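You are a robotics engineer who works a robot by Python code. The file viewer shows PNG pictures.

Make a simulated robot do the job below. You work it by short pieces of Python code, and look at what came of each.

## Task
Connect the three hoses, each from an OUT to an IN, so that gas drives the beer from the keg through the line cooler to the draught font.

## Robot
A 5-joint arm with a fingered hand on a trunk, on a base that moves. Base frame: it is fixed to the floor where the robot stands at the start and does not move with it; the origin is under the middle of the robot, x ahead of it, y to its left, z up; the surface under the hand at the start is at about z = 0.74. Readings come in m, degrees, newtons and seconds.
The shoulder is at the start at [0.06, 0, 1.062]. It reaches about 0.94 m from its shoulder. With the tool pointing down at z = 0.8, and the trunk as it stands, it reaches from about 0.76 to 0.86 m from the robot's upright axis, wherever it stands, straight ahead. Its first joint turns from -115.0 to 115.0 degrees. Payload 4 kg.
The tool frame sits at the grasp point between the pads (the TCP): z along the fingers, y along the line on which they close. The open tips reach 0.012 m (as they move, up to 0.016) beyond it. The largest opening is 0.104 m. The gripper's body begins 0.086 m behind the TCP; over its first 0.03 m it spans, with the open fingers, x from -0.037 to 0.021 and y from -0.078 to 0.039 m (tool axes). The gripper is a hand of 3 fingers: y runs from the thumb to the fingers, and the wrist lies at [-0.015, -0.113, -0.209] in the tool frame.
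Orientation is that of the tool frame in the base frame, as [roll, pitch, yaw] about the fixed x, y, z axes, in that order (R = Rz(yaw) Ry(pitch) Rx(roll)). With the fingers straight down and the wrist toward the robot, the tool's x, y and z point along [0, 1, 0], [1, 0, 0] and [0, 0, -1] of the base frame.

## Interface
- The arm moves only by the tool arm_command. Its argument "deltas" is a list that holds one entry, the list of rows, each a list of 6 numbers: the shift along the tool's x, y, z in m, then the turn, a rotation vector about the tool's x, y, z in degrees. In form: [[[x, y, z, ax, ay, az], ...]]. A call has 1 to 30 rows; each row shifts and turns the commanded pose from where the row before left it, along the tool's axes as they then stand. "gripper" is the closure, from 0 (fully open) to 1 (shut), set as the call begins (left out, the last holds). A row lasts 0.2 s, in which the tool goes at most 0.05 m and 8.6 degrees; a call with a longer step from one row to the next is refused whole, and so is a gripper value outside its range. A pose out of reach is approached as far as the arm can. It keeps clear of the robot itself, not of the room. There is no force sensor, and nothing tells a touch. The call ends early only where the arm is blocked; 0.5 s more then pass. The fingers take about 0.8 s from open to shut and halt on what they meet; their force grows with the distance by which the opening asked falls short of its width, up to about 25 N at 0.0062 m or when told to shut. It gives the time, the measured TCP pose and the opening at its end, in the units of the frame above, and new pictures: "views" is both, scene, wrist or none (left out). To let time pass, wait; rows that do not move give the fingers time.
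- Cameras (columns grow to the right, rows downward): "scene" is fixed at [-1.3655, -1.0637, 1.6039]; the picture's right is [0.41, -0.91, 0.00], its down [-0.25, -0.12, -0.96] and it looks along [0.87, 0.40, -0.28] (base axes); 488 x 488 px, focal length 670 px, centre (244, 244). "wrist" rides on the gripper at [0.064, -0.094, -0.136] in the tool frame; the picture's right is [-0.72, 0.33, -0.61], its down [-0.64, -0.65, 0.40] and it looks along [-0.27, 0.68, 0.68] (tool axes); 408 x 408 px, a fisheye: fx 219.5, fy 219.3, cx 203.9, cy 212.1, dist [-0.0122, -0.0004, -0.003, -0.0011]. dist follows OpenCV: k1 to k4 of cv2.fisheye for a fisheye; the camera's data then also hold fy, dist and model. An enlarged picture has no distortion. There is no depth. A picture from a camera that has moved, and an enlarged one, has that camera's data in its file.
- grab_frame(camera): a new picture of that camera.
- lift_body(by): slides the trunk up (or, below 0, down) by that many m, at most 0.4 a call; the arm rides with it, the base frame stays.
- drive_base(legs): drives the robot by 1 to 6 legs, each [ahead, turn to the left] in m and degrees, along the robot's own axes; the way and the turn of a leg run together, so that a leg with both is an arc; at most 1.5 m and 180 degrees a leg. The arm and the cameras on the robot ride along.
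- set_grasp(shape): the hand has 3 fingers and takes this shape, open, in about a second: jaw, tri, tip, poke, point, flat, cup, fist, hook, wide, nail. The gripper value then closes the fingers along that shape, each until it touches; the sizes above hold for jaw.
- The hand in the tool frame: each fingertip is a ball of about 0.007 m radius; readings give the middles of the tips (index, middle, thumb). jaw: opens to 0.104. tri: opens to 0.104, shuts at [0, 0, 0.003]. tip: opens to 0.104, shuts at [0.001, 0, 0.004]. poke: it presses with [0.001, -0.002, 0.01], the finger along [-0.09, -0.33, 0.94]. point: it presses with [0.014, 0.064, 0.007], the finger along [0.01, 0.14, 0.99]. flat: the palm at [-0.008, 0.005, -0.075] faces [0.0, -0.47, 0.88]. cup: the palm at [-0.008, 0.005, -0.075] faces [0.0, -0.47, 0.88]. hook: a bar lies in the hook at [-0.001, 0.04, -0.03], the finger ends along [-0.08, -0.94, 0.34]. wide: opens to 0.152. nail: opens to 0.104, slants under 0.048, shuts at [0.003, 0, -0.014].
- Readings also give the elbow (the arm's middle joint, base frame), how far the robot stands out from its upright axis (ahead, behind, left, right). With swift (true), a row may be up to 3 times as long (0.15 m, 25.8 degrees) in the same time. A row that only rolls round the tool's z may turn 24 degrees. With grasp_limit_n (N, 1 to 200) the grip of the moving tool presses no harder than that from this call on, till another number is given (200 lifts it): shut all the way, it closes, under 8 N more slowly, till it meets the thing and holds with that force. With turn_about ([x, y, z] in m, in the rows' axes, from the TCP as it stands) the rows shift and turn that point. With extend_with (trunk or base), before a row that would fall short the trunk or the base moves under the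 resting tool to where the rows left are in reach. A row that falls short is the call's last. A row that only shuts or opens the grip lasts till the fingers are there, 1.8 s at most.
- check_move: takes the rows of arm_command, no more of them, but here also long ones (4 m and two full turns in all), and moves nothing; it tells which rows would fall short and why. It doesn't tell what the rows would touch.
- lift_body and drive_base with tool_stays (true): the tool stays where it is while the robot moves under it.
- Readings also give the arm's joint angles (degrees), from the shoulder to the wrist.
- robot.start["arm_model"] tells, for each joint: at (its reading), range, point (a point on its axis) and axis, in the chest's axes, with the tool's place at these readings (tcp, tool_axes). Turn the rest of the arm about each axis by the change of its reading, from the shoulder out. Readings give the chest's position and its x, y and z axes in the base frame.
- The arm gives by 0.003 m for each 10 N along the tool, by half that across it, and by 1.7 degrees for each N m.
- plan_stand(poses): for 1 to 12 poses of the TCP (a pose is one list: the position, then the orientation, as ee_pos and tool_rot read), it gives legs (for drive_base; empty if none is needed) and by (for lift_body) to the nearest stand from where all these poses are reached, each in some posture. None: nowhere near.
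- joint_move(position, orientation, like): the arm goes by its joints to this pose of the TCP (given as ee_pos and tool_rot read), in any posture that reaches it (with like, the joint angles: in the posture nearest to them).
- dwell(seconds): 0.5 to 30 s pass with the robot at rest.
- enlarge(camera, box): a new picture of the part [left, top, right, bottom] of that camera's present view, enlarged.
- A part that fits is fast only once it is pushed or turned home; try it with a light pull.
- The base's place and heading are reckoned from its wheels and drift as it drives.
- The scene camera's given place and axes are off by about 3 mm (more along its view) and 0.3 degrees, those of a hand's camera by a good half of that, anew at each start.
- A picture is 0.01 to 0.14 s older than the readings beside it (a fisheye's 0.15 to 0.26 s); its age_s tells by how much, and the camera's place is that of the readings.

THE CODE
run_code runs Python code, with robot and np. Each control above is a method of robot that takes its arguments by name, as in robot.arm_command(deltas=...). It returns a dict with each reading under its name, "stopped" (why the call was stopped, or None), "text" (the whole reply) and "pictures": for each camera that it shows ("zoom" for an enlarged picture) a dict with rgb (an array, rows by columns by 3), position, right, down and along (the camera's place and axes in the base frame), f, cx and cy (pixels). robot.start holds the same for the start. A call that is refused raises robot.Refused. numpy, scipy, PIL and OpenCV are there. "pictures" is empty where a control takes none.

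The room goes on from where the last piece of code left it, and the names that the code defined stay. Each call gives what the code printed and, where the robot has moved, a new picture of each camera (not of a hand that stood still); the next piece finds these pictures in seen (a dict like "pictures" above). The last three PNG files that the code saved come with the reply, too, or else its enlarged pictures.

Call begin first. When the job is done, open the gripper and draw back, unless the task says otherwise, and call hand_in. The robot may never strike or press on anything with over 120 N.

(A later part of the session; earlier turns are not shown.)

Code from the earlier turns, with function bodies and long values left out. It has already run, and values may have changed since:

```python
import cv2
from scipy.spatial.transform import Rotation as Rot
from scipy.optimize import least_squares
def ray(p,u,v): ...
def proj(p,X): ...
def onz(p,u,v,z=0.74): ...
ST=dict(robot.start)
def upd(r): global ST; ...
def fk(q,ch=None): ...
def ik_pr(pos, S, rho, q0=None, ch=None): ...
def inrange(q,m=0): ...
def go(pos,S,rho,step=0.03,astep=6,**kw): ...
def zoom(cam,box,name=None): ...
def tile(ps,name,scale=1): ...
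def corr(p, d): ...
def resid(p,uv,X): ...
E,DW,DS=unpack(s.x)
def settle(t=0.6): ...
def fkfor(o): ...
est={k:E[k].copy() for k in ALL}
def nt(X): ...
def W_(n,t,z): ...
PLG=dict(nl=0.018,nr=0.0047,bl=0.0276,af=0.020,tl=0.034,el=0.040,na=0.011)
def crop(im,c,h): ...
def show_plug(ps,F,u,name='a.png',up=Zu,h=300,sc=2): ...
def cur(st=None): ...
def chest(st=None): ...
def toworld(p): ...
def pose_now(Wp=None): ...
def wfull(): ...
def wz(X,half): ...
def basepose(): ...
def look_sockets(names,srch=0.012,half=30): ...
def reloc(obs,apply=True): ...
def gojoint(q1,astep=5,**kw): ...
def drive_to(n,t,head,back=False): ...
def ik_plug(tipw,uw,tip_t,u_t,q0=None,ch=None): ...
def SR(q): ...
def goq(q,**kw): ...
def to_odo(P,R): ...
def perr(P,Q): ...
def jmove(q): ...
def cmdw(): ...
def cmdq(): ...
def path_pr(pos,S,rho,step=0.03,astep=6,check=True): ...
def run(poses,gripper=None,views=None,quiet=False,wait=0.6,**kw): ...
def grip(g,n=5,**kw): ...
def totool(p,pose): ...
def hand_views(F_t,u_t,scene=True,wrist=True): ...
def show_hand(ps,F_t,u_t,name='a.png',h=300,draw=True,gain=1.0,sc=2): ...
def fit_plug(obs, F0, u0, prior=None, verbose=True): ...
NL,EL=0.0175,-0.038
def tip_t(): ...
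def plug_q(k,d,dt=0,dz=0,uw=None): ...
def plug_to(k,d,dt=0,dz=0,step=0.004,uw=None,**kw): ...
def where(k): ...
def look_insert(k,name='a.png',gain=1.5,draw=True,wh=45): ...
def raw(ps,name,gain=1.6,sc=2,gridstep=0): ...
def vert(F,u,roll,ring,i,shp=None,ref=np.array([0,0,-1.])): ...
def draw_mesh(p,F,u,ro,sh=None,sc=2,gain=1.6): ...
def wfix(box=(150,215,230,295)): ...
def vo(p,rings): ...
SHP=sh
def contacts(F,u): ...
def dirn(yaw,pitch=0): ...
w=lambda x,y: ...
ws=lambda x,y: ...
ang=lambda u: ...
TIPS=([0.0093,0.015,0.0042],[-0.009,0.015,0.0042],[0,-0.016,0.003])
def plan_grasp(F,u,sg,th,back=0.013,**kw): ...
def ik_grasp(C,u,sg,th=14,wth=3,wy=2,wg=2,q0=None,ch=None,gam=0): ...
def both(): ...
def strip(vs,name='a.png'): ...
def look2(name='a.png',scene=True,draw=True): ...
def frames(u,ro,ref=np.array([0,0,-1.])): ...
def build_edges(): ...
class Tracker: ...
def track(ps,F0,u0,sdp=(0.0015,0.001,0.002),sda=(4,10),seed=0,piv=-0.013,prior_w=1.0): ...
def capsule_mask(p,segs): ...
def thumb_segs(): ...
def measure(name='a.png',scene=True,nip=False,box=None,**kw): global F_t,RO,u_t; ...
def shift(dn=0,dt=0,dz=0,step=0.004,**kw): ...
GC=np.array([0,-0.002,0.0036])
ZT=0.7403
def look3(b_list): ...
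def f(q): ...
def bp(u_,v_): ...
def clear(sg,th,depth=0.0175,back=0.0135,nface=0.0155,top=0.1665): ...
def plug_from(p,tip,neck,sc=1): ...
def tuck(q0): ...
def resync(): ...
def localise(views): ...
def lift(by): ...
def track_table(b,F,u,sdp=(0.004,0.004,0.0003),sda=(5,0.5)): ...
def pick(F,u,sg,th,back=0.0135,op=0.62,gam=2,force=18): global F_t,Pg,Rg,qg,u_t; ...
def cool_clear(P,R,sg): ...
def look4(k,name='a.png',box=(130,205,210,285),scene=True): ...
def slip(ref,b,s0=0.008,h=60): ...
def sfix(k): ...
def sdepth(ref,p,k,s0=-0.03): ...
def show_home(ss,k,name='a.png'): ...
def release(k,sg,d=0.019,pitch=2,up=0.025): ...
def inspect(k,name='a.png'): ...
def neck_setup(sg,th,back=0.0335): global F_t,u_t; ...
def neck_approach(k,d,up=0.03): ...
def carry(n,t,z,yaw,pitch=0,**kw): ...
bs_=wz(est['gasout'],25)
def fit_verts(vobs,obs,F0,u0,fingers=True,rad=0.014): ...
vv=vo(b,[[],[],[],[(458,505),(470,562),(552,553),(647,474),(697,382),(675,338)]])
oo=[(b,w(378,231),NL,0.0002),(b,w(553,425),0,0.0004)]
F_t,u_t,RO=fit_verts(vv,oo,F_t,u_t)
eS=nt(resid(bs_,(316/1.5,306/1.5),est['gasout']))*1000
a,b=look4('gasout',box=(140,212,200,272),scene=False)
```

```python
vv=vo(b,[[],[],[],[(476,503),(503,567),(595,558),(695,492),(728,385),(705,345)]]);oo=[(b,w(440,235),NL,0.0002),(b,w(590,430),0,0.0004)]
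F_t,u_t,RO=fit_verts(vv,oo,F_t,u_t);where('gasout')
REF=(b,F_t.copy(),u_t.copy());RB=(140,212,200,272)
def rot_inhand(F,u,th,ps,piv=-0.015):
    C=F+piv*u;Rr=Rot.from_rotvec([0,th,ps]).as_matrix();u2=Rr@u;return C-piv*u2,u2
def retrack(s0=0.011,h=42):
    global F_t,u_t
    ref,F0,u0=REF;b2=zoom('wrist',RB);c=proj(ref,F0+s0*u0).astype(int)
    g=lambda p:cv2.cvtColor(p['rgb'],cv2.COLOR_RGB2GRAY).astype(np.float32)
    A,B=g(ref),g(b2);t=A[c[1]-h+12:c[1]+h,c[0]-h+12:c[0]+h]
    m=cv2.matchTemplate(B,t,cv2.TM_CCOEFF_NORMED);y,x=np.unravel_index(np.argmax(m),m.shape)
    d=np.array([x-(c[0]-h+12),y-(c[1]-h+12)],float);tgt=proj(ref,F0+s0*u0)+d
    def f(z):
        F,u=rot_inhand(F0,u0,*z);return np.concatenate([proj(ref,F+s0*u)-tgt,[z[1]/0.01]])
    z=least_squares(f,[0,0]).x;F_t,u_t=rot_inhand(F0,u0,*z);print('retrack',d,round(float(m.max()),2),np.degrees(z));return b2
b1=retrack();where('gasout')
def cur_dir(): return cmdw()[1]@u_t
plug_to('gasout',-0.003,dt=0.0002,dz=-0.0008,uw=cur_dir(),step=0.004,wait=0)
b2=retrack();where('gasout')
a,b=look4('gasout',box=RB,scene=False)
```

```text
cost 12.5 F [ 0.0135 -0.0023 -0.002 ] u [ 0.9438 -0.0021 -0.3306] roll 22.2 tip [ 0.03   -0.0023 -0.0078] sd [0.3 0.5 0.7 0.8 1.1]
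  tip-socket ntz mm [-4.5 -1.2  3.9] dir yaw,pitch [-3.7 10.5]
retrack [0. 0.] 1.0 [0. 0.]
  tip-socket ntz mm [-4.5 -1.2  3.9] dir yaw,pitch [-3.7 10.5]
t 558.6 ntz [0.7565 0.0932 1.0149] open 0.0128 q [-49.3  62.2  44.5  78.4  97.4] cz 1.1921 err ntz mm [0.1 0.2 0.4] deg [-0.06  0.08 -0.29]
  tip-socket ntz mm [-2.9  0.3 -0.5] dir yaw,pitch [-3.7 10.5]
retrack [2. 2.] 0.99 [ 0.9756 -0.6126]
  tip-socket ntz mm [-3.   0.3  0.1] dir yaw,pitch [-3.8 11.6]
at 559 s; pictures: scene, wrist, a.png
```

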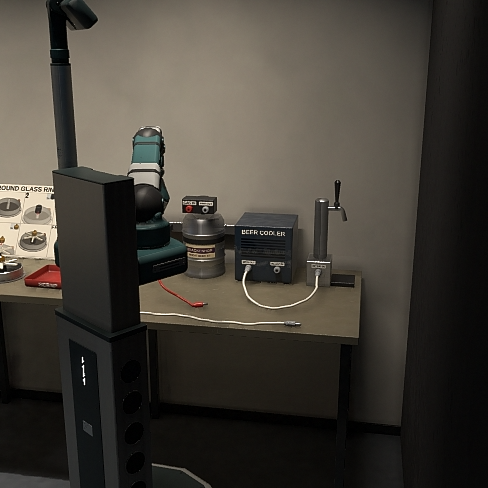

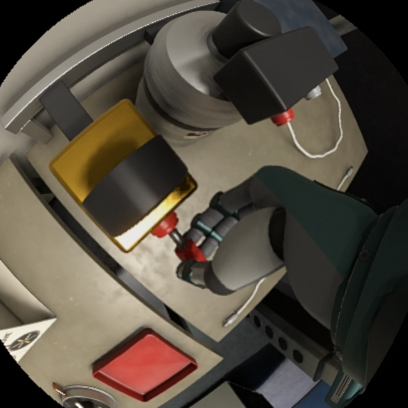

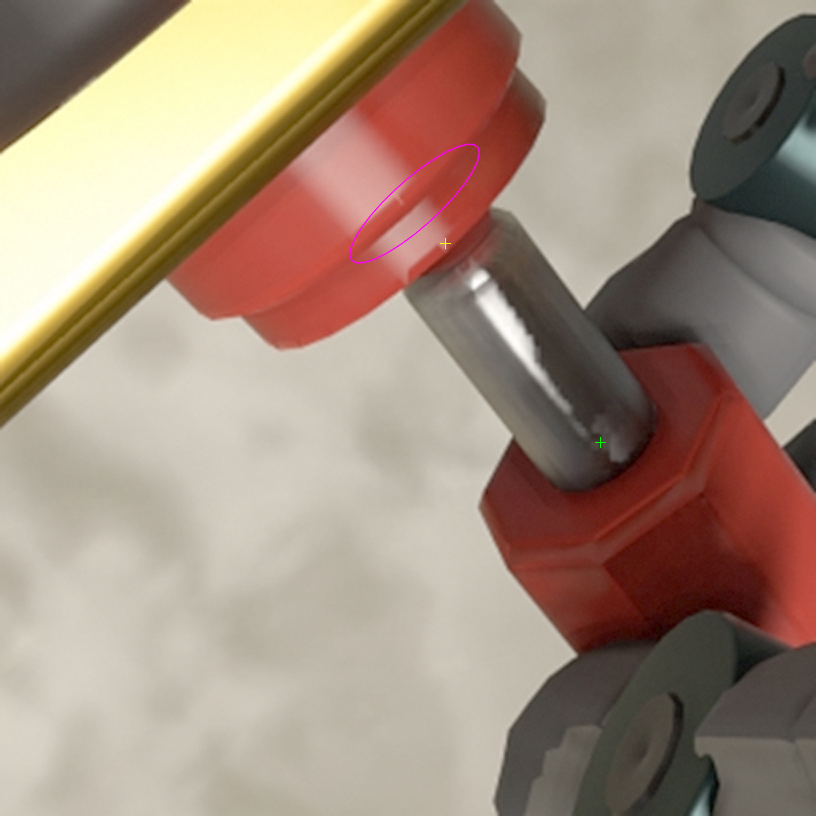

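```python
shift(0,0.0009,-0.0003,wait=0,quiet=True)
shift(0.0035,0,0,step=0.002,wait=0.5);b1=wfix(RB)
shift(0.0025,-0.0008,0.0028,step=0.002,wait=0.5);b2=wfix(RB)
raw([b,b1,b2],'a.png',sc=1.25);print(ST['fingertips'])
```

```text
t 562.8 ntz [0.7593 0.0946 1.0135] open 0.0121 q [-49.4  63.4  42.4  79.3  97.4] cz 1.1921 err ntz mm [ 0.1  0.5 -0.4] deg [-0.08  0.07 -0.25]
t 564.1 ntz [0.7594 0.0948 1.0158] open 0.0126 q [-49.3  63.9  41.   80.3  97.3] cz 1.1907 err ntz mm [-1.5  2.1 -1.2] deg [-0.1   0.18 -0.17]
[[0.0086, 0.0126, 0.0027], [-0.0092, 0.0128, 0.0034], [0.0013, -0.0144, 0.0032]]
at 564 s; pictures: scene, wrist, a.png
```

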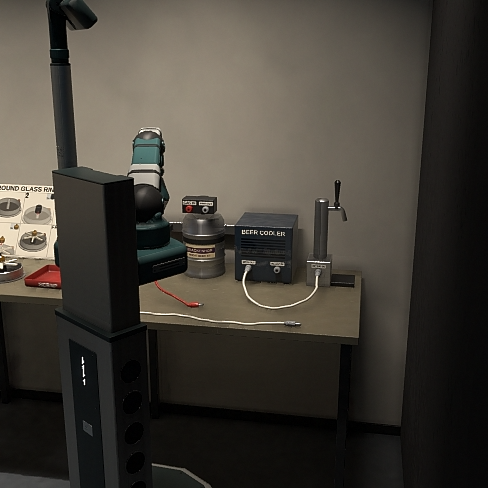

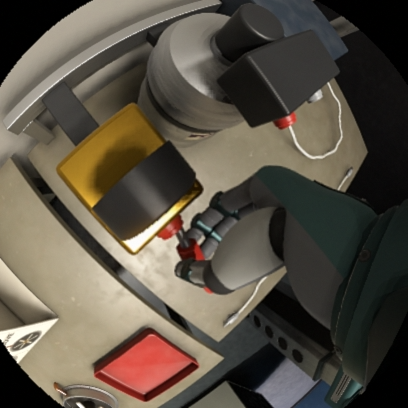

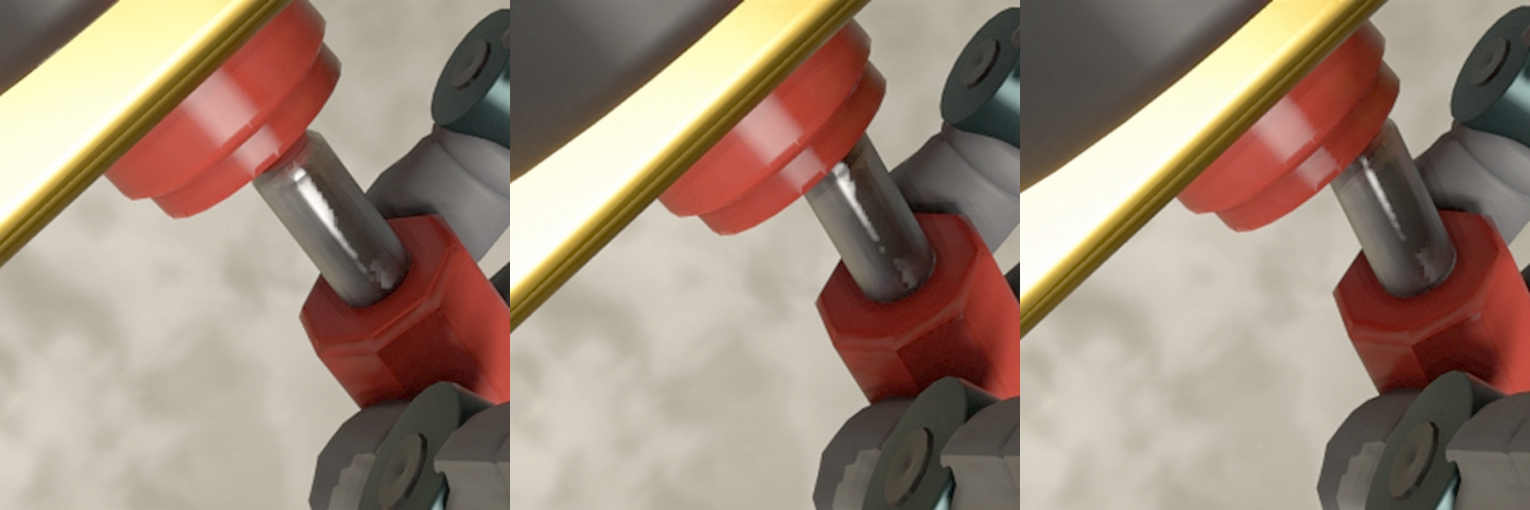

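```python
shift(-0.05,0,-0.005,step=0.012,wait=0,quiet=True)
for S_,r_ in ((180,97),(120,100),(105,125),(90,125),(80,130),(70,140)):
    q,e=ik_pr(W_(0.68,0.085,1.02),S_,r_);g=fk(q)[1].T@[0,0,-1];print(S_,r_,np.round(q),g,'theta_eq',round(np.degrees(np.arctan2(-g[2],-g[0]))))
go(W_(0.68,0.085,1.02),85,130,astep=8,wait=0.5)
b1=wfix(RB);s1=zoom('scene',[110,170,270,330]);settle(4);b2=wfix(RB);raw([b1,b2,s1],'a.png',sc=1);print(ST['fingertips'])
```

```text
180 97 [-50.  42.  81.  57.  97.] [0.     0.6017 0.7987] theta_eq -90
120 100 [-51.  36. 126. -42. 100.] [-0.8529  0.421   0.3089] theta_eq -20
105 125 [-52.  47. 126. -68. 125.] [-0.7913  0.5982 -0.1266] theta_eq 9
90 125 [-52.  58. 120. -88. 125.] [-0.8192  0.4581 -0.3451] theta_eq 23
80 130 [-52.  65. 114. -99. 130.] [-0.7545  0.4011 -0.5196] theta_eq 35
70 140 [ -53.   72.  106. -108.  140.] [-0.6041  0.3691 -0.7063] theta_eq 49
t 570.7 ntz [0.6798 0.0862 1.0202] open 0.0121 q [-52.2  61.7 117.  -93.6 129.9] cz 1.1907 err ntz mm [0.3 1.2 0.2] deg [-0.13  0.07  0.18]
[[0.0077, 0.0124, 0.0026], [-0.0089, 0.0116, 0.0031], [0.0007, -0.0126, 0.0028]]
at 575 s; pictures: scene, wrist, a.png
```

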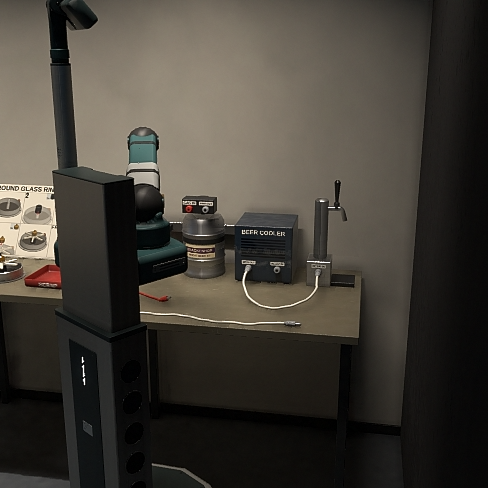

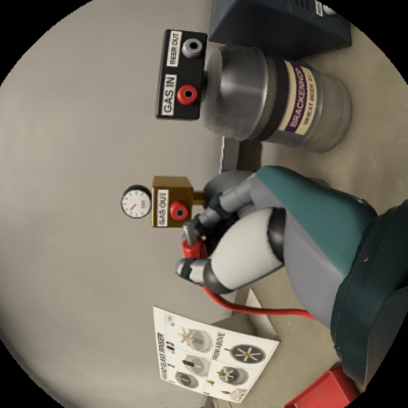

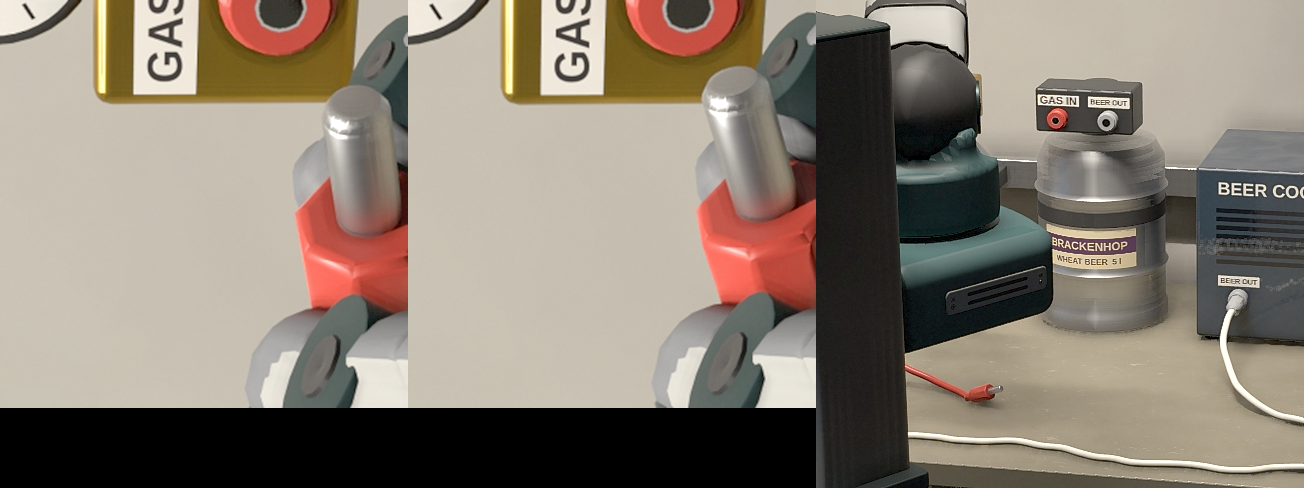

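```python
import inspect as _i
settle(0.5)
print(pose_now() if callable(pose_now) else pose_now)
b=wfix(RB)
print(F_t,u_t)
```

```text
(array([0.641 , 0.2438, 1.0202]), array([[ 0.2801,  0.8688,  0.4084],
       [-0.5811, -0.1852,  0.7925],
       [ 0.7641, -0.4593,  0.4529]]))
[ 0.0134 -0.0024 -0.0022] [ 0.9379 -0.0121 -0.3466]
at 578 s; pictures: scene, wrist, 1303_zoom.png
```

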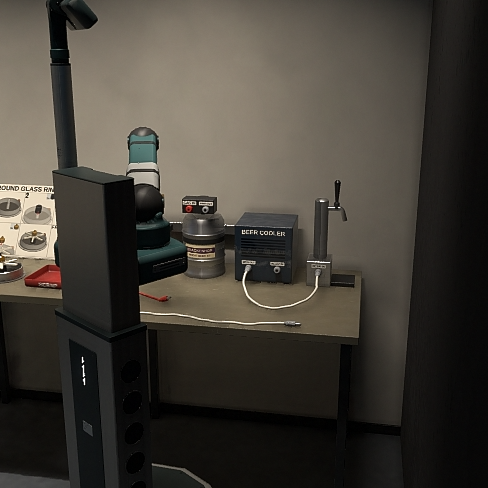

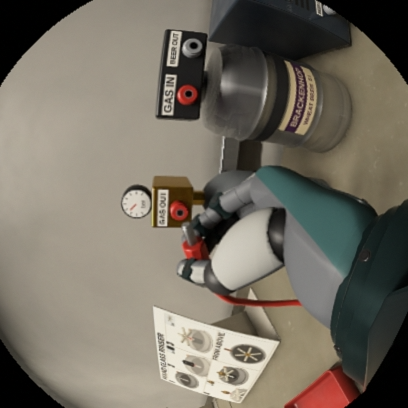

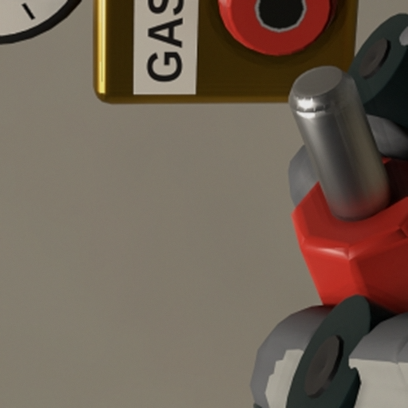

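```python
print(ST['joints'] if 'joints' in ST else ST.keys())
ps=[]
for i in range(3):
    upd(robot.dwell(seconds=5)); ps.append(wfix(RB))
raw(ps,'a.png',sc=1); print(ST['fingertips'])
```

```text
dict_keys(['stopped', 'text', 't', 'ee_pos', 'tool_rot', 'opening', 'shape', 'fingertips', 'joint angles', 'elbow', 'trunk travel left (down, up)', 'robot x, y, heading', 'stands out', 'chest position', 'chest axes', 'pictures'])
[[0.0086, 0.0056, 0.0033], [-0.0073, 0.0019, 0.0035], [0.0006, -0.0024, 0.0025]]
at 595 s; pictures: scene, wrist, a.png
```

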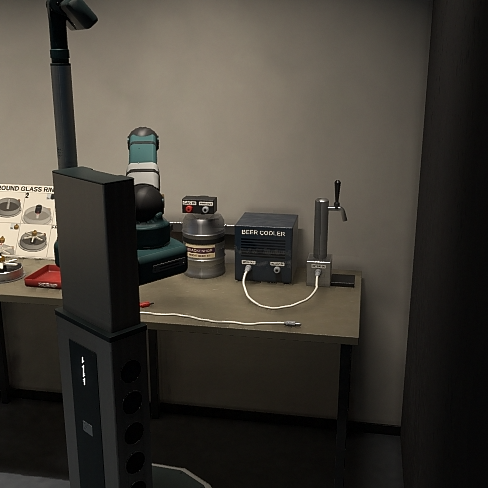

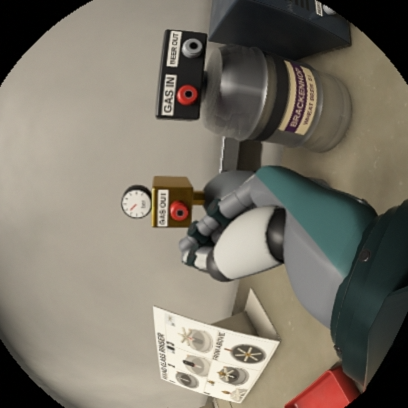

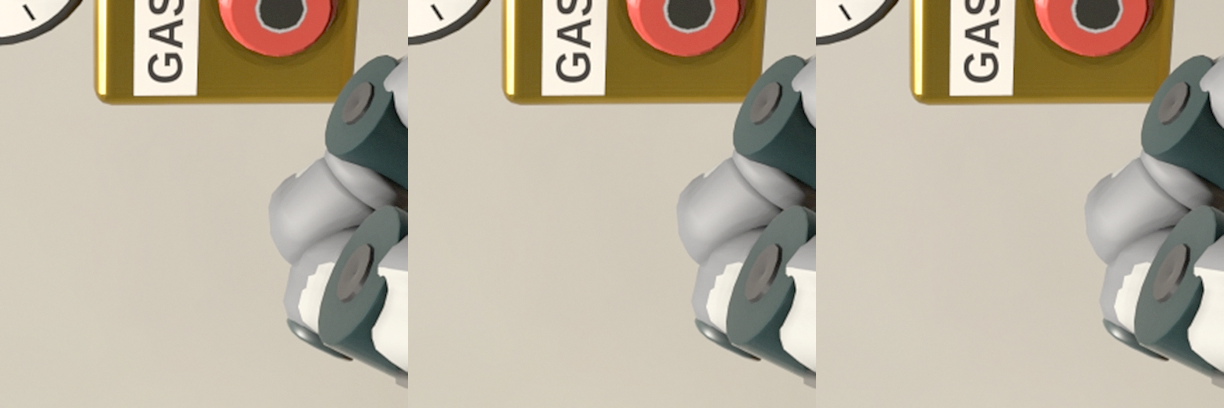

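```python
grip(0.6,n=3)
print(cmdq(), SR(cmdq()))
go(W_(0.64,0.06,1.02),125,95,step=0.02)
a=wfull(); 
s=zoom('scene',(110,260,210,360))
raw([a,s],'a.png',sc=2)
```

```text
open 0.0408 [[0.0086, 0.0278, 0.0037], [-0.0084, 0.0284, 0.0044], [0.0003, -0.0281, 0.003]] 
[-52.0214  61.6325 117.2727 -93.9053 130.    ] (np.float64(85.00000020922661), np.float64(129.9999573049128))
t 600.9 ntz [0.6397 0.0608 1.021 ] open 0.0408 q [-49.2  29.6 132.8 -37.3  95.3] cz 1.1907 err ntz mm [-0.1  1.2  0.8] deg [0.17 0.19 0.05]
at 601 s; pictures: scene, wrist, a.png
```

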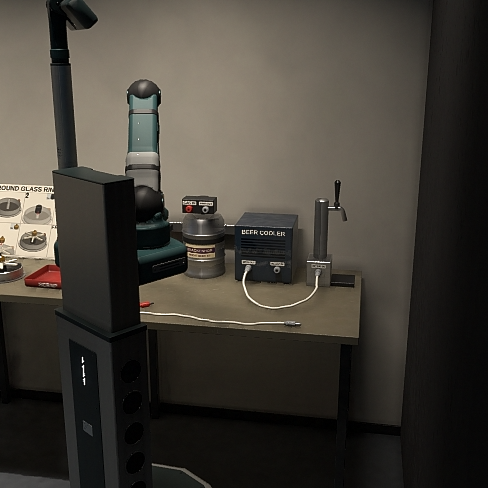

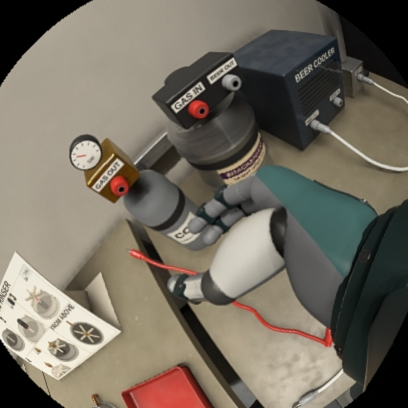

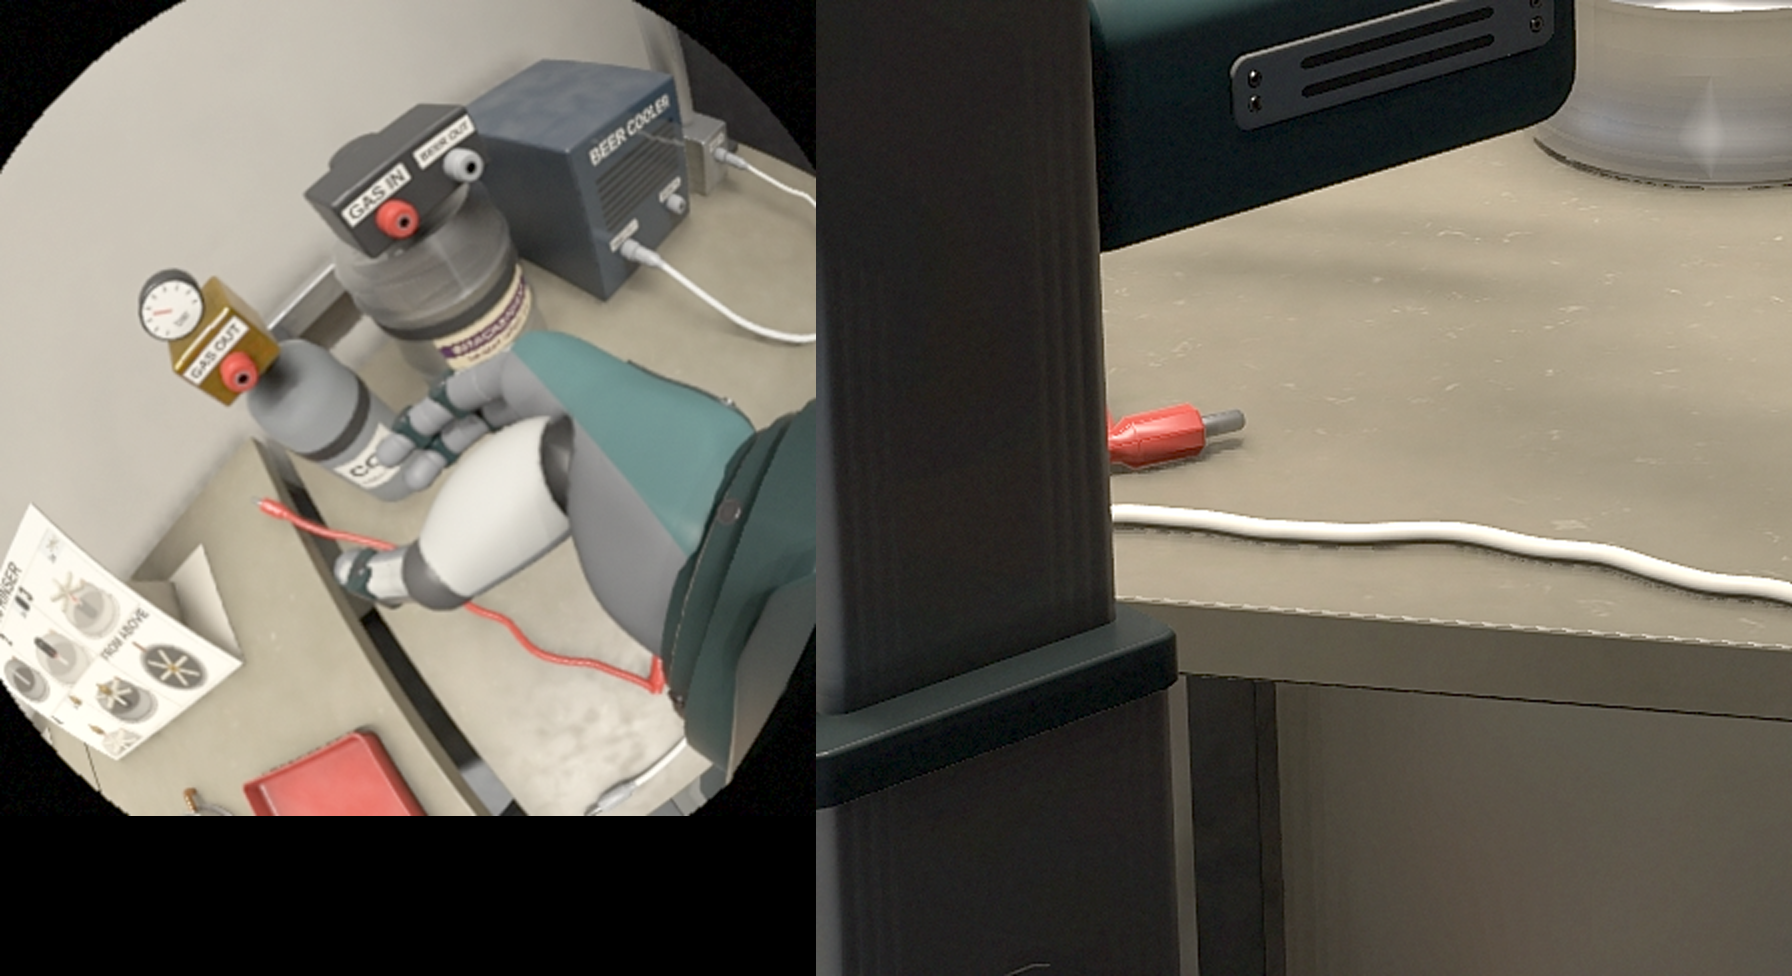

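```python
print(nt(onz(a,134,254,0.768)),nt(onz(a,328,343,0.746)))
for px in [(150,262),(170,268),(195,275),(235,304),(250,309),(265,326),(290,330),(310,338)]: print(px,nt(onz(a,*px,0.745)))
s=corr(s,DS)
print(nt(onz(s,(1243-816)/2,419/2,0.7494)),nt(onz(s,(1110-816)/2,444/2,0.7494)))
print(GC,ZT,TIPS)
```

```text
[0.9331 0.2682 0.768 ] [0.4803 0.0399 0.746 ]
(150, 262) [0.8927 0.2466 0.745 ]
(170, 268) [0.8351 0.2046 0.745 ]
(195, 275) [0.7744 0.1606 0.745 ]
(235, 304) [0.6623 0.1265 0.745 ]
(250, 309) [0.634  0.1088 0.745 ]
(265, 326) [0.5877 0.1069 0.745 ]
(290, 330) [0.5498 0.0758 0.745 ]
(310, 338) [0.5119 0.058  0.745 ]
[0.5097 0.0004 0.7494] [0.4777 0.039  0.7494]
[ 0.     -0.002   0.0036] 0.7403 ([0.0093, 0.015, 0.0042], [-0.009, 0.015, 0.0042], [0, -0.016, 0.003])
at 601 s; pictures: none, as the robot has not moved
```

```python
F,u=plug_from(s,((1243-816)/2,419/2),((1105-816)/2,445/2))
qg=plan_grasp(F,u,-1,2,back=0.0135,wth=1,wy=4,wg=0.5,gam=2)
for p in [(0.46,-0.05),(0.43,-0.15),(0.43,-0.28),(0.5,-0.38),(0.55,-0.42)]:
    for S_ in (143,160):
        q,e=ik_pr(W_(*p,0.79),S_,0);print(p,S_,np.round(q,1),inrange(q,1))
Pg,Rg=fk(qg)
qh,_=ik_pr(Pg+[0,0,0.06],*SR(qg));print(qh)
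go(W_(0.55,0.04,0.92),140,40,step=0.03,quiet=True,wait=0)
goq(qh,gripper=0.5)
b=wz(F-u*0.01,40);print(proj(b,F),proj(b,F+NL*u),proj(b,F+EL*u))
tile([draw_mesh(b,F,u,0.39)],'a.png')
```

```text
F [0.4996 0.0125 0.7494] dir -50.2 len 52.0
[-52.6303  63.0485 130.0553 -52.06    -4.8683] {'yawmis': 17.5, 'gamma': 1.8, 'theta': 3.6, 'ok': 1.0, 'e': 0.0} TCP [0.4927 0.0238 0.7515] ball z [0.7473, 0.7483, 0.748]
(0.46, -0.05) 143 [-42.2  56.2 141.5 -54.8   0. ] True
(0.46, -0.05) 160 [-42.2  50.1 133.9 -24.1   0. ] True
(0.43, -0.15) 143 [-24.5  58.2 146.  -61.2   0. ] False
(0.43, -0.15) 160 [-24.5  50.2 139.3 -29.5   0. ] True
(0.43, -0.28) 143 [ -3.2  56.  140.5 -53.5   0. ] True
(0.43, -0.28) 160 [ -3.2  50.2 132.8 -23.    0. ] True
(0.5, -0.38) 143 [  2.9  55.5 122.6 -35.1   0. ] True
(0.5, -0.38) 160 [  2.9  54.1 112.4  -6.5   0. ] True
(0.55, -0.42) 143 [  3.1  57.9 110.7 -25.6   0. ] True
(0.55, -0.42) 160 [ 3.1 58.5 98.8  2.6  0. ] True
[-52.629   51.3027 136.7673 -47.0262  -4.8683]
t 606.6 ntz [0.4905 0.0237 0.8137] open 0.0506 q [-52.9  51.  137.1 -46.9  -4.7] cz 1.1907 err ntz mm [-2.5  0.9  1.8] deg [0.08 0.15 0.16]
[256.6154 193.9435] [315.3986 214.7528] [111.9216 142.7217]
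at 607 s; pictures: scene, wrist, a.png
```

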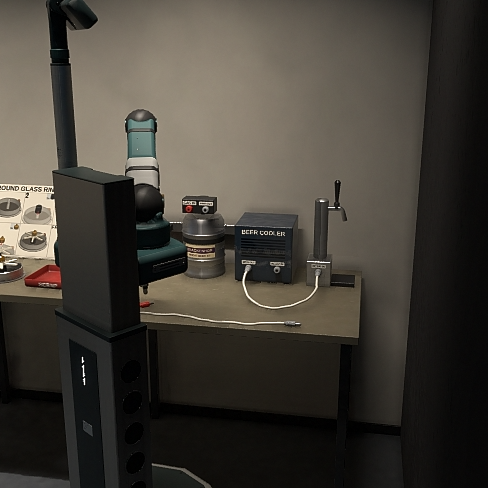

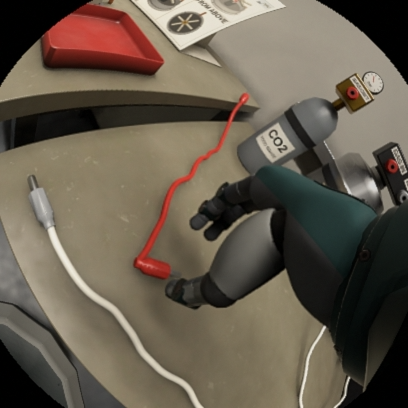

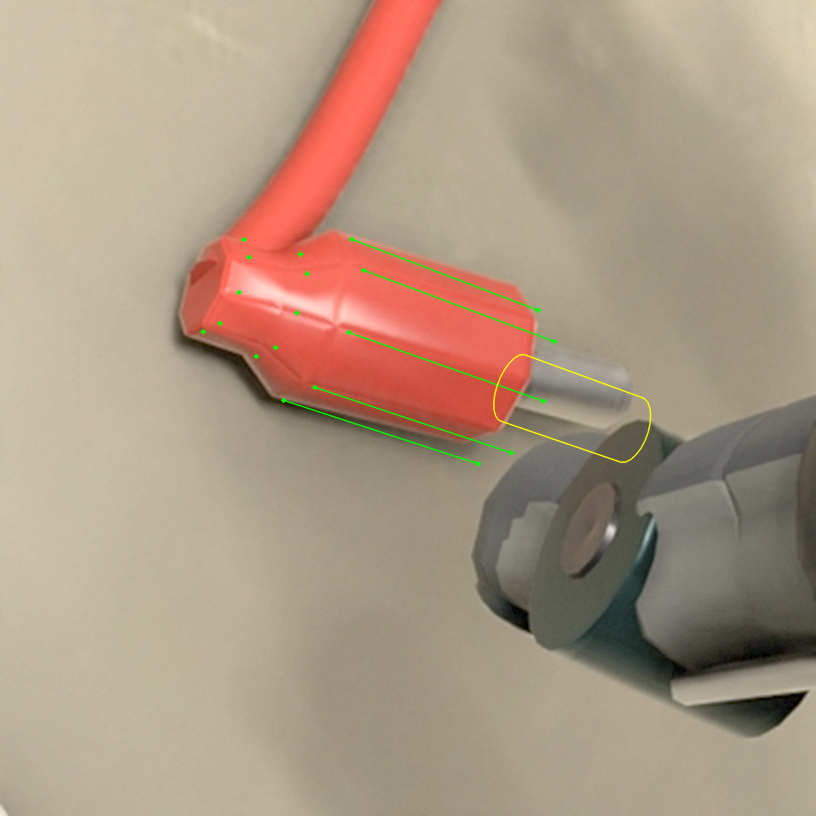

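```python
F,u,ro=track_table(b,F,u)
m=draw_mesh(b,F,u,ro); tile([m],'b.png')
v=pick(F,u,-1,3,back=0.0135,op=0.6)
```

```text
track score 95.4 F [0.4818 0.1335 0.7493] u [ 0.8582 -0.5133 -0.0049] roll 27.8 tip [0.4968 0.1245 0.7492]
[0.4997 0.0164 0.7493] -44.5
[-53.0457  63.0002 130.003  -51.8353  -4.4661] {'yawmis': 23.1, 'gamma': 1.7, 'theta': 3.5, 'ok': 1.0, 'e': 0.0} TCP [0.4917 0.0268 0.7515] ball z [0.7473, 0.7482, 0.748]
t 608.0 pos [0.4746, 0.1306, 0.7796] rot [178.4, 2.8, 124.6] open 0.0405 q [-53.2  57.7 133.2 -49.8  -4.4] chest [0.0882, -0.0619, 1.1919] base [0.0845, -0.0627, -22.0] 
  err [-0.2825  0.7281  0.6541] [ 0.0447 -0.0487  0.101 ]
t 610.1 ntz [0.4918 0.0263 0.7563] open 0.0405 q [-53.   62.4 130.3 -51.6  -4.5] cz 1.1919 err ntz mm [ 0.3 -0.3 -0.5] deg [-0.03 -0.09 -0.06]
t 611.6 ntz [0.491  0.0261 0.753 ] open 0.0407 q [-53.1  62.7 129.9 -51.3  -4.5] cz 1.1919 err ntz mm [ 0.5 -0.3  1.8] deg [-0.01  0.1  -0.04]
open 0.01 [[0.0095, 0.0074, 0.0036], [-0.009, 0.0105, 0.004], [0.0, -0.0197, 0.0027]] 
open 0.0085 [[0.0095, 0.0074, 0.0036], [-0.0079, 0.0109, 0.0032], [-0.0001, -0.0185, 0.0033]] 
t 617.7 ntz [0.4921 0.0269 0.7721] open 0.0085 q [-53.2  59.4 132.2 -50.5  -4.4] cz 1.1919 err ntz mm [-0.   0.2  0.4] deg [ 0.02 -0.02  0.03]
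[[0.0095, 0.0074, 0.0036], [-0.0079, 0.0109, 0.0032], [-0.0001, -0.0185, 0.0033]]
at 618 s; pictures: scene, wrist, b.png, a.png
```

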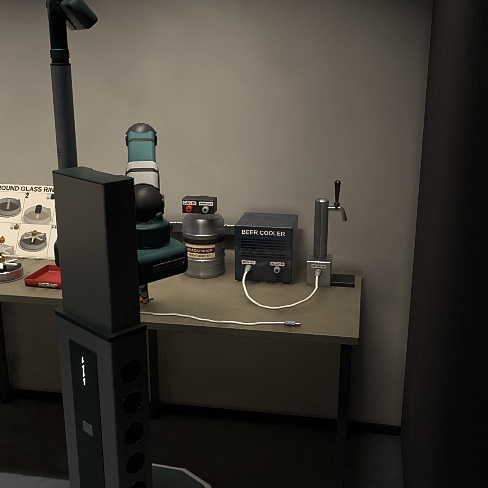

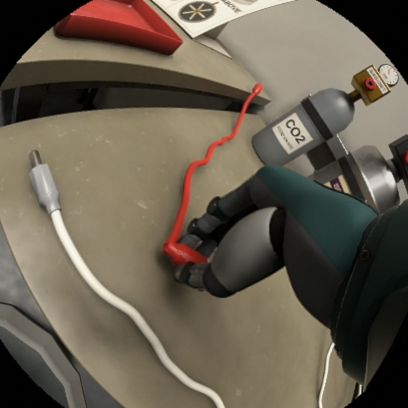

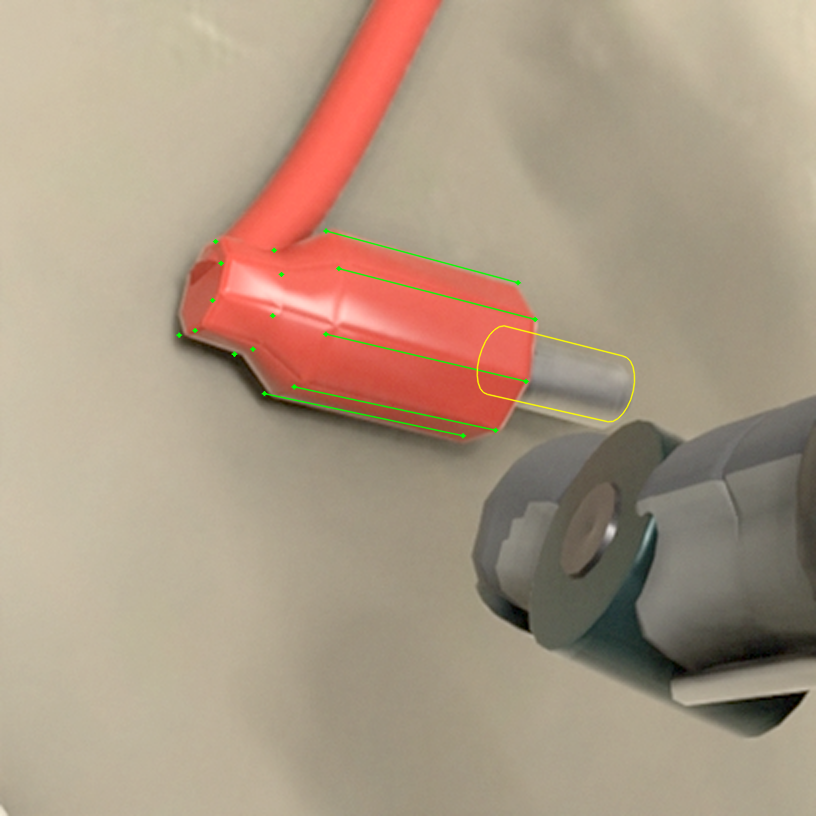

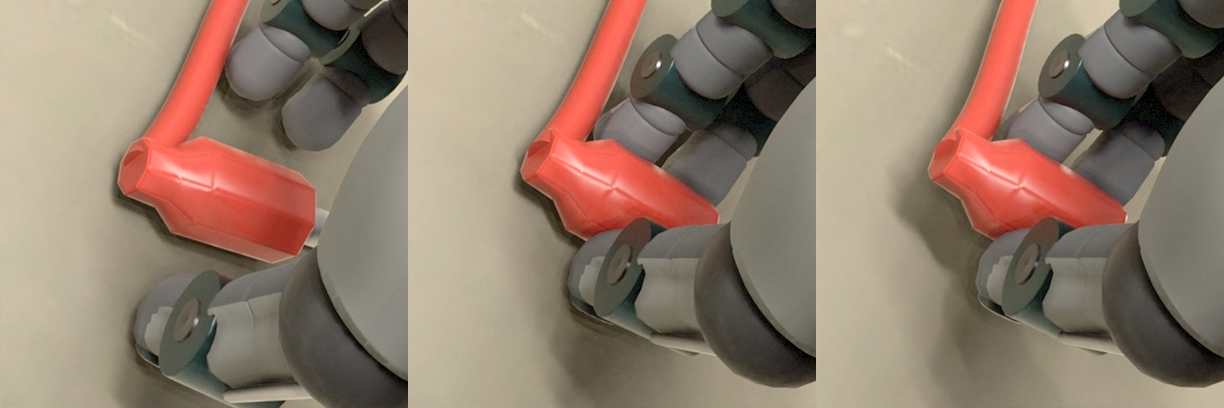

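```python
go(W_(0.45,-0.06,0.80),156,0,step=0.015,wait=0)
a1=wfull()
go(W_(0.43,-0.17,0.80),158,0,step=0.015)
a2=wfull();print(ST['fingertips'])
raw([a1,a2],'a.png',sc=2)
```

```text
t 619.5 ntz [ 0.4507 -0.0585  0.7993] open 0.0085 q [-40.9  49.1 138.8 -32.    0.3] cz 1.1919 err ntz mm [ 0.3  1.4 -0.2] deg [ 0.1  -0.08 -0.05]
t 622.2 ntz [ 0.4321 -0.1697  0.8005] open 0.0088 q [-21.4  48.6 140.4 -31.    0.3] cz 1.1919 err ntz mm [2.5 1.5 0.6] deg [0.14 0.04 0.16]
[[0.0094, 0.0069, 0.0035], [-0.0081, 0.0102, 0.0043], [0.0013, -0.0183, 0.0027]]
at 622 s; pictures: scene, wrist, a.png
```

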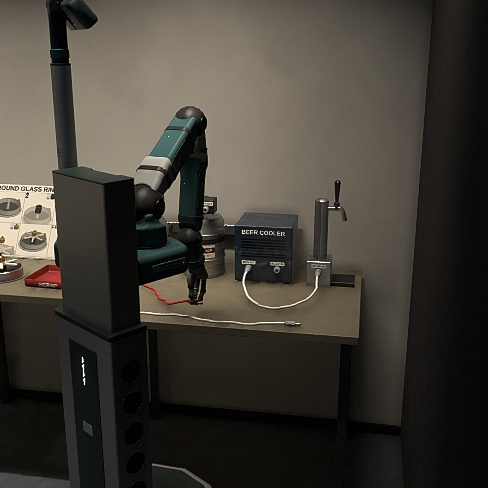

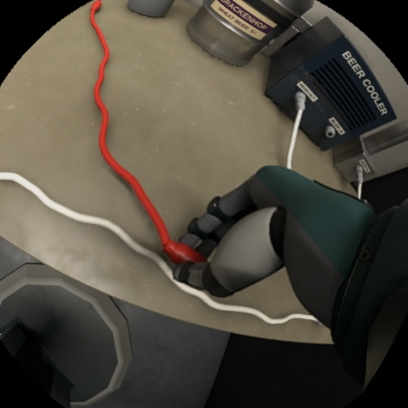

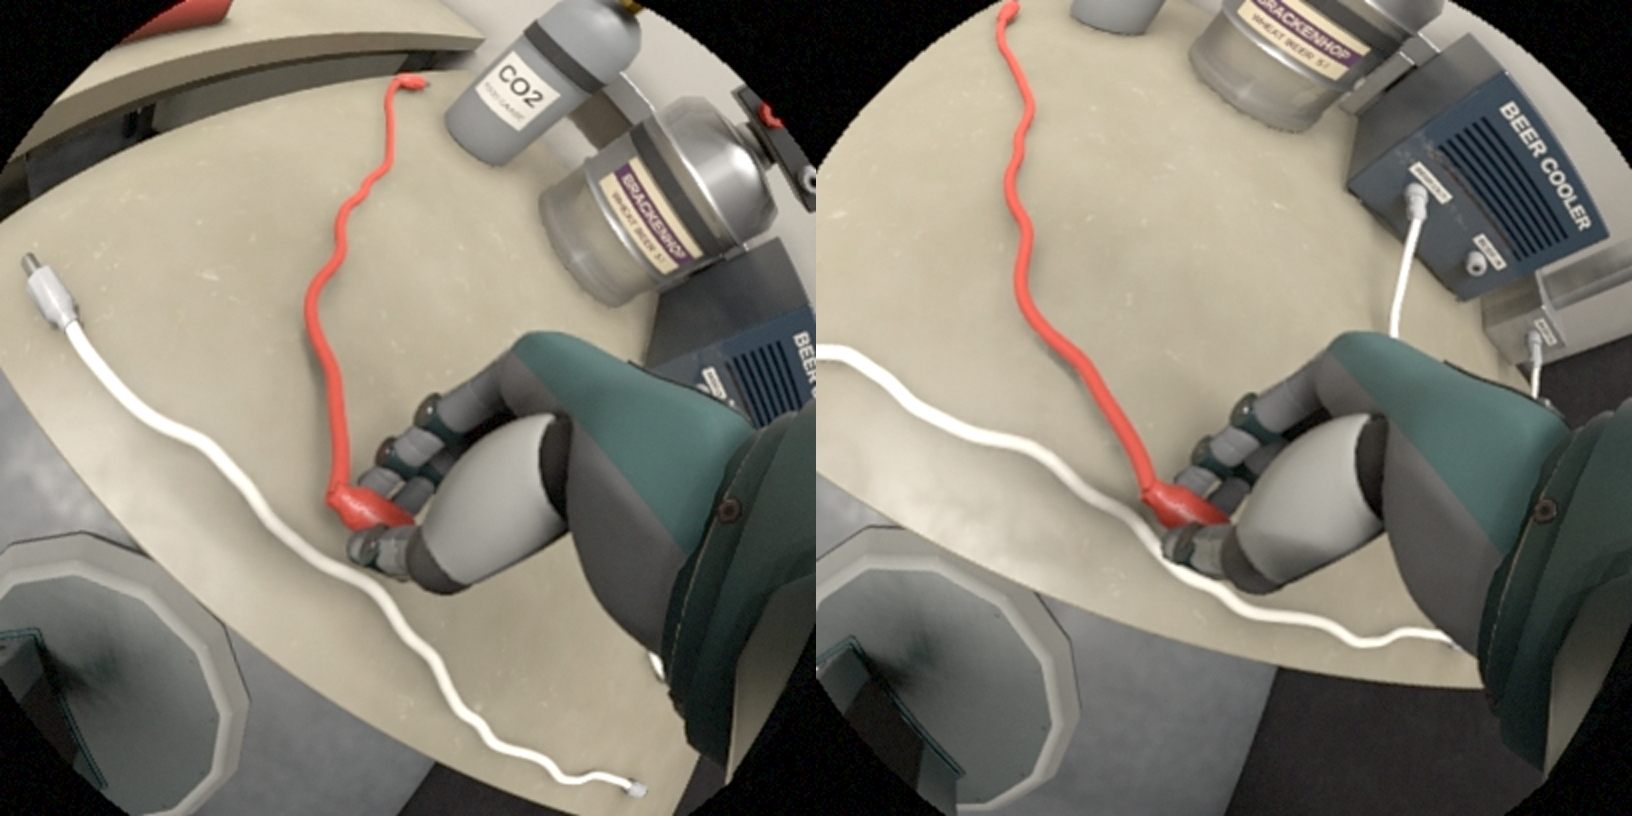

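```python
go(W_(0.44,-0.29,0.80),155,0,step=0.02,wait=0,quiet=True)
go(W_(0.55,-0.40,0.81),150,0,step=0.02,wait=0,quiet=True)
go(W_(0.64,-0.46,0.81),148,0,step=0.02)
s=corr(zoom('scene',(130,230,310,340)),DS);print(ST['fingertips'])
raw([s],'a.png',sc=2)
```

```text
t 628.1 ntz [ 0.6405 -0.4614  0.8105] open 0.0089 q [ 1.  62.4 87.2 -1.5  0.2] cz 1.1919 err ntz mm [ 0.3 -0.4 -0.1] deg [ 0.15 -0.   -0.16]
[[0.0094, 0.0069, 0.0035], [-0.0081, 0.0102, 0.0043], [0.0006, -0.0174, 0.0029]]
at 628 s; pictures: scene, wrist, a.png
```

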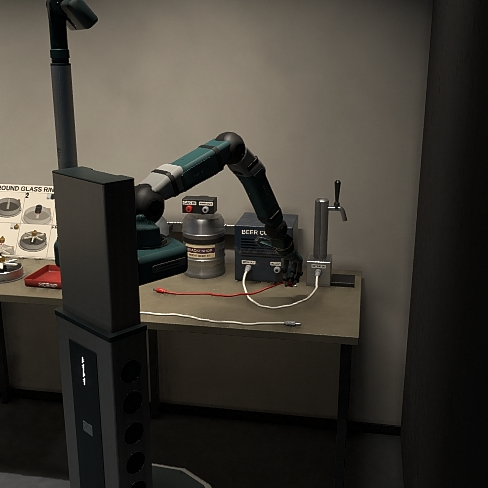

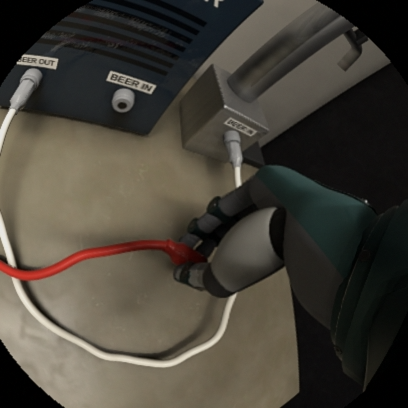

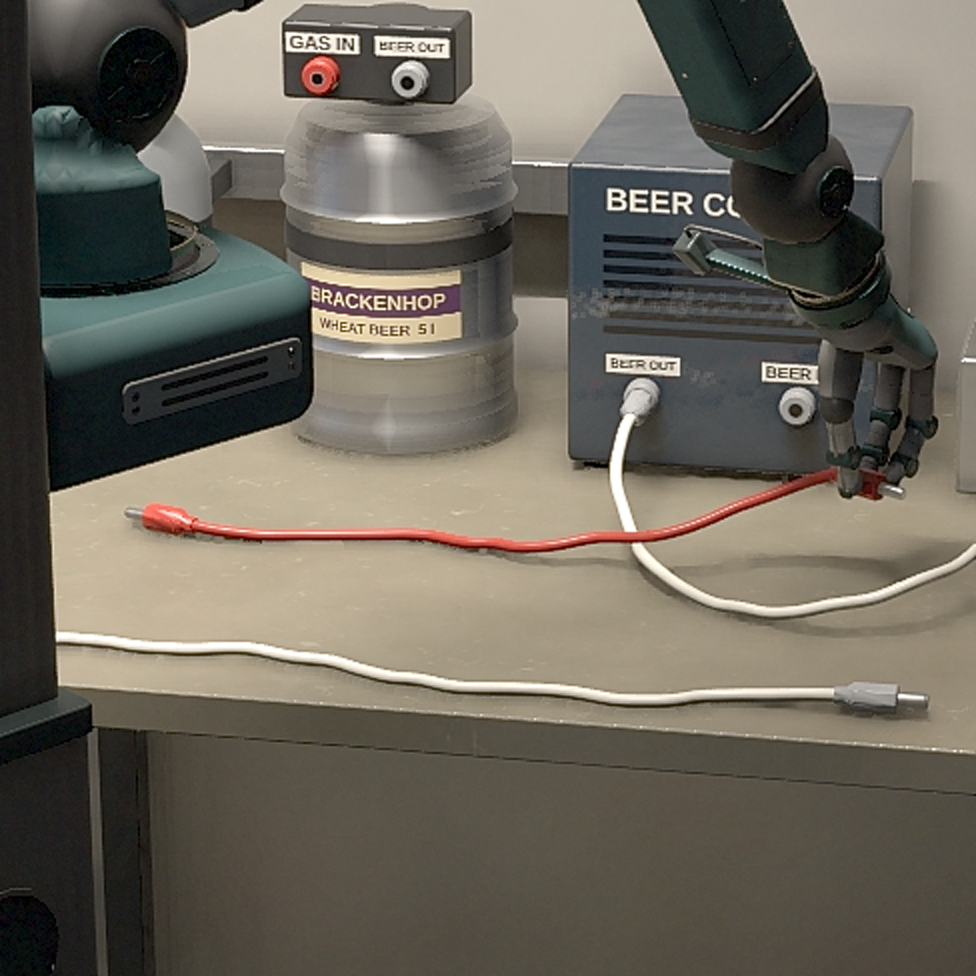

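```python
FL,uL=plug_from(s,(125,512),(196,523),2)
for px in [(260,536),(420,535),(530,547)]: print(nt(onz(s,px[0]/2,px[1]/2,0.745)))
for px in [(640,555),(700,598),(780,612)]: print('w1',nt(onz(s,px[0]/2,(px[1]+20)/2,0.7415)))
for px in [(250,650),(450,686),(650,699),(835,694),(928,701)]: print('w2',nt(onz(s,px[0]/2,px[1]/2,0.746)))
go(W_(0.56,-0.45,0.82),148,0,step=0.02,wait=0,quiet=True)
go(W_(0.475,-0.42,0.80),146,0,step=0.02)
s=corr(zoom('scene',(130,230,310,340)),DS);print(ST['fingertips'])
raw([s],'a.png',sc=2)
```

```text
F [0.6356 0.0287 0.7494] dir 78.0 len 54.8
[ 0.6233 -0.0539  0.745 ]
[ 0.6455 -0.1586  0.745 ]
[ 0.6374 -0.2357  0.745 ]
w1 [ 0.6097 -0.315   0.7415]
w1 [ 0.5431 -0.3659  0.7415]
w1 [ 0.5294 -0.4191  0.7415]
w2 [ 0.4275 -0.1041  0.746 ]
w2 [ 0.3958 -0.2381  0.746 ]
w2 [ 0.3991 -0.3597  0.746 ]
w2 [ 0.4275 -0.467   0.746 ]
w2 [ 0.4275 -0.5228  0.746 ]
t 631.8 ntz [ 0.4751 -0.4198  0.8012] open 0.0089 q [  8.5  53.3 121.1 -28.4   0. ] cz 1.1919 err ntz mm [0.5 0.2 0.4] deg [0.02 0.07 0.21]
[[0.0094, 0.0069, 0.0035], [-0.0081, 0.0102, 0.0043], [0.0006, -0.0174, 0.0029]]
at 632 s; pictures: scene, wrist, a.png
```

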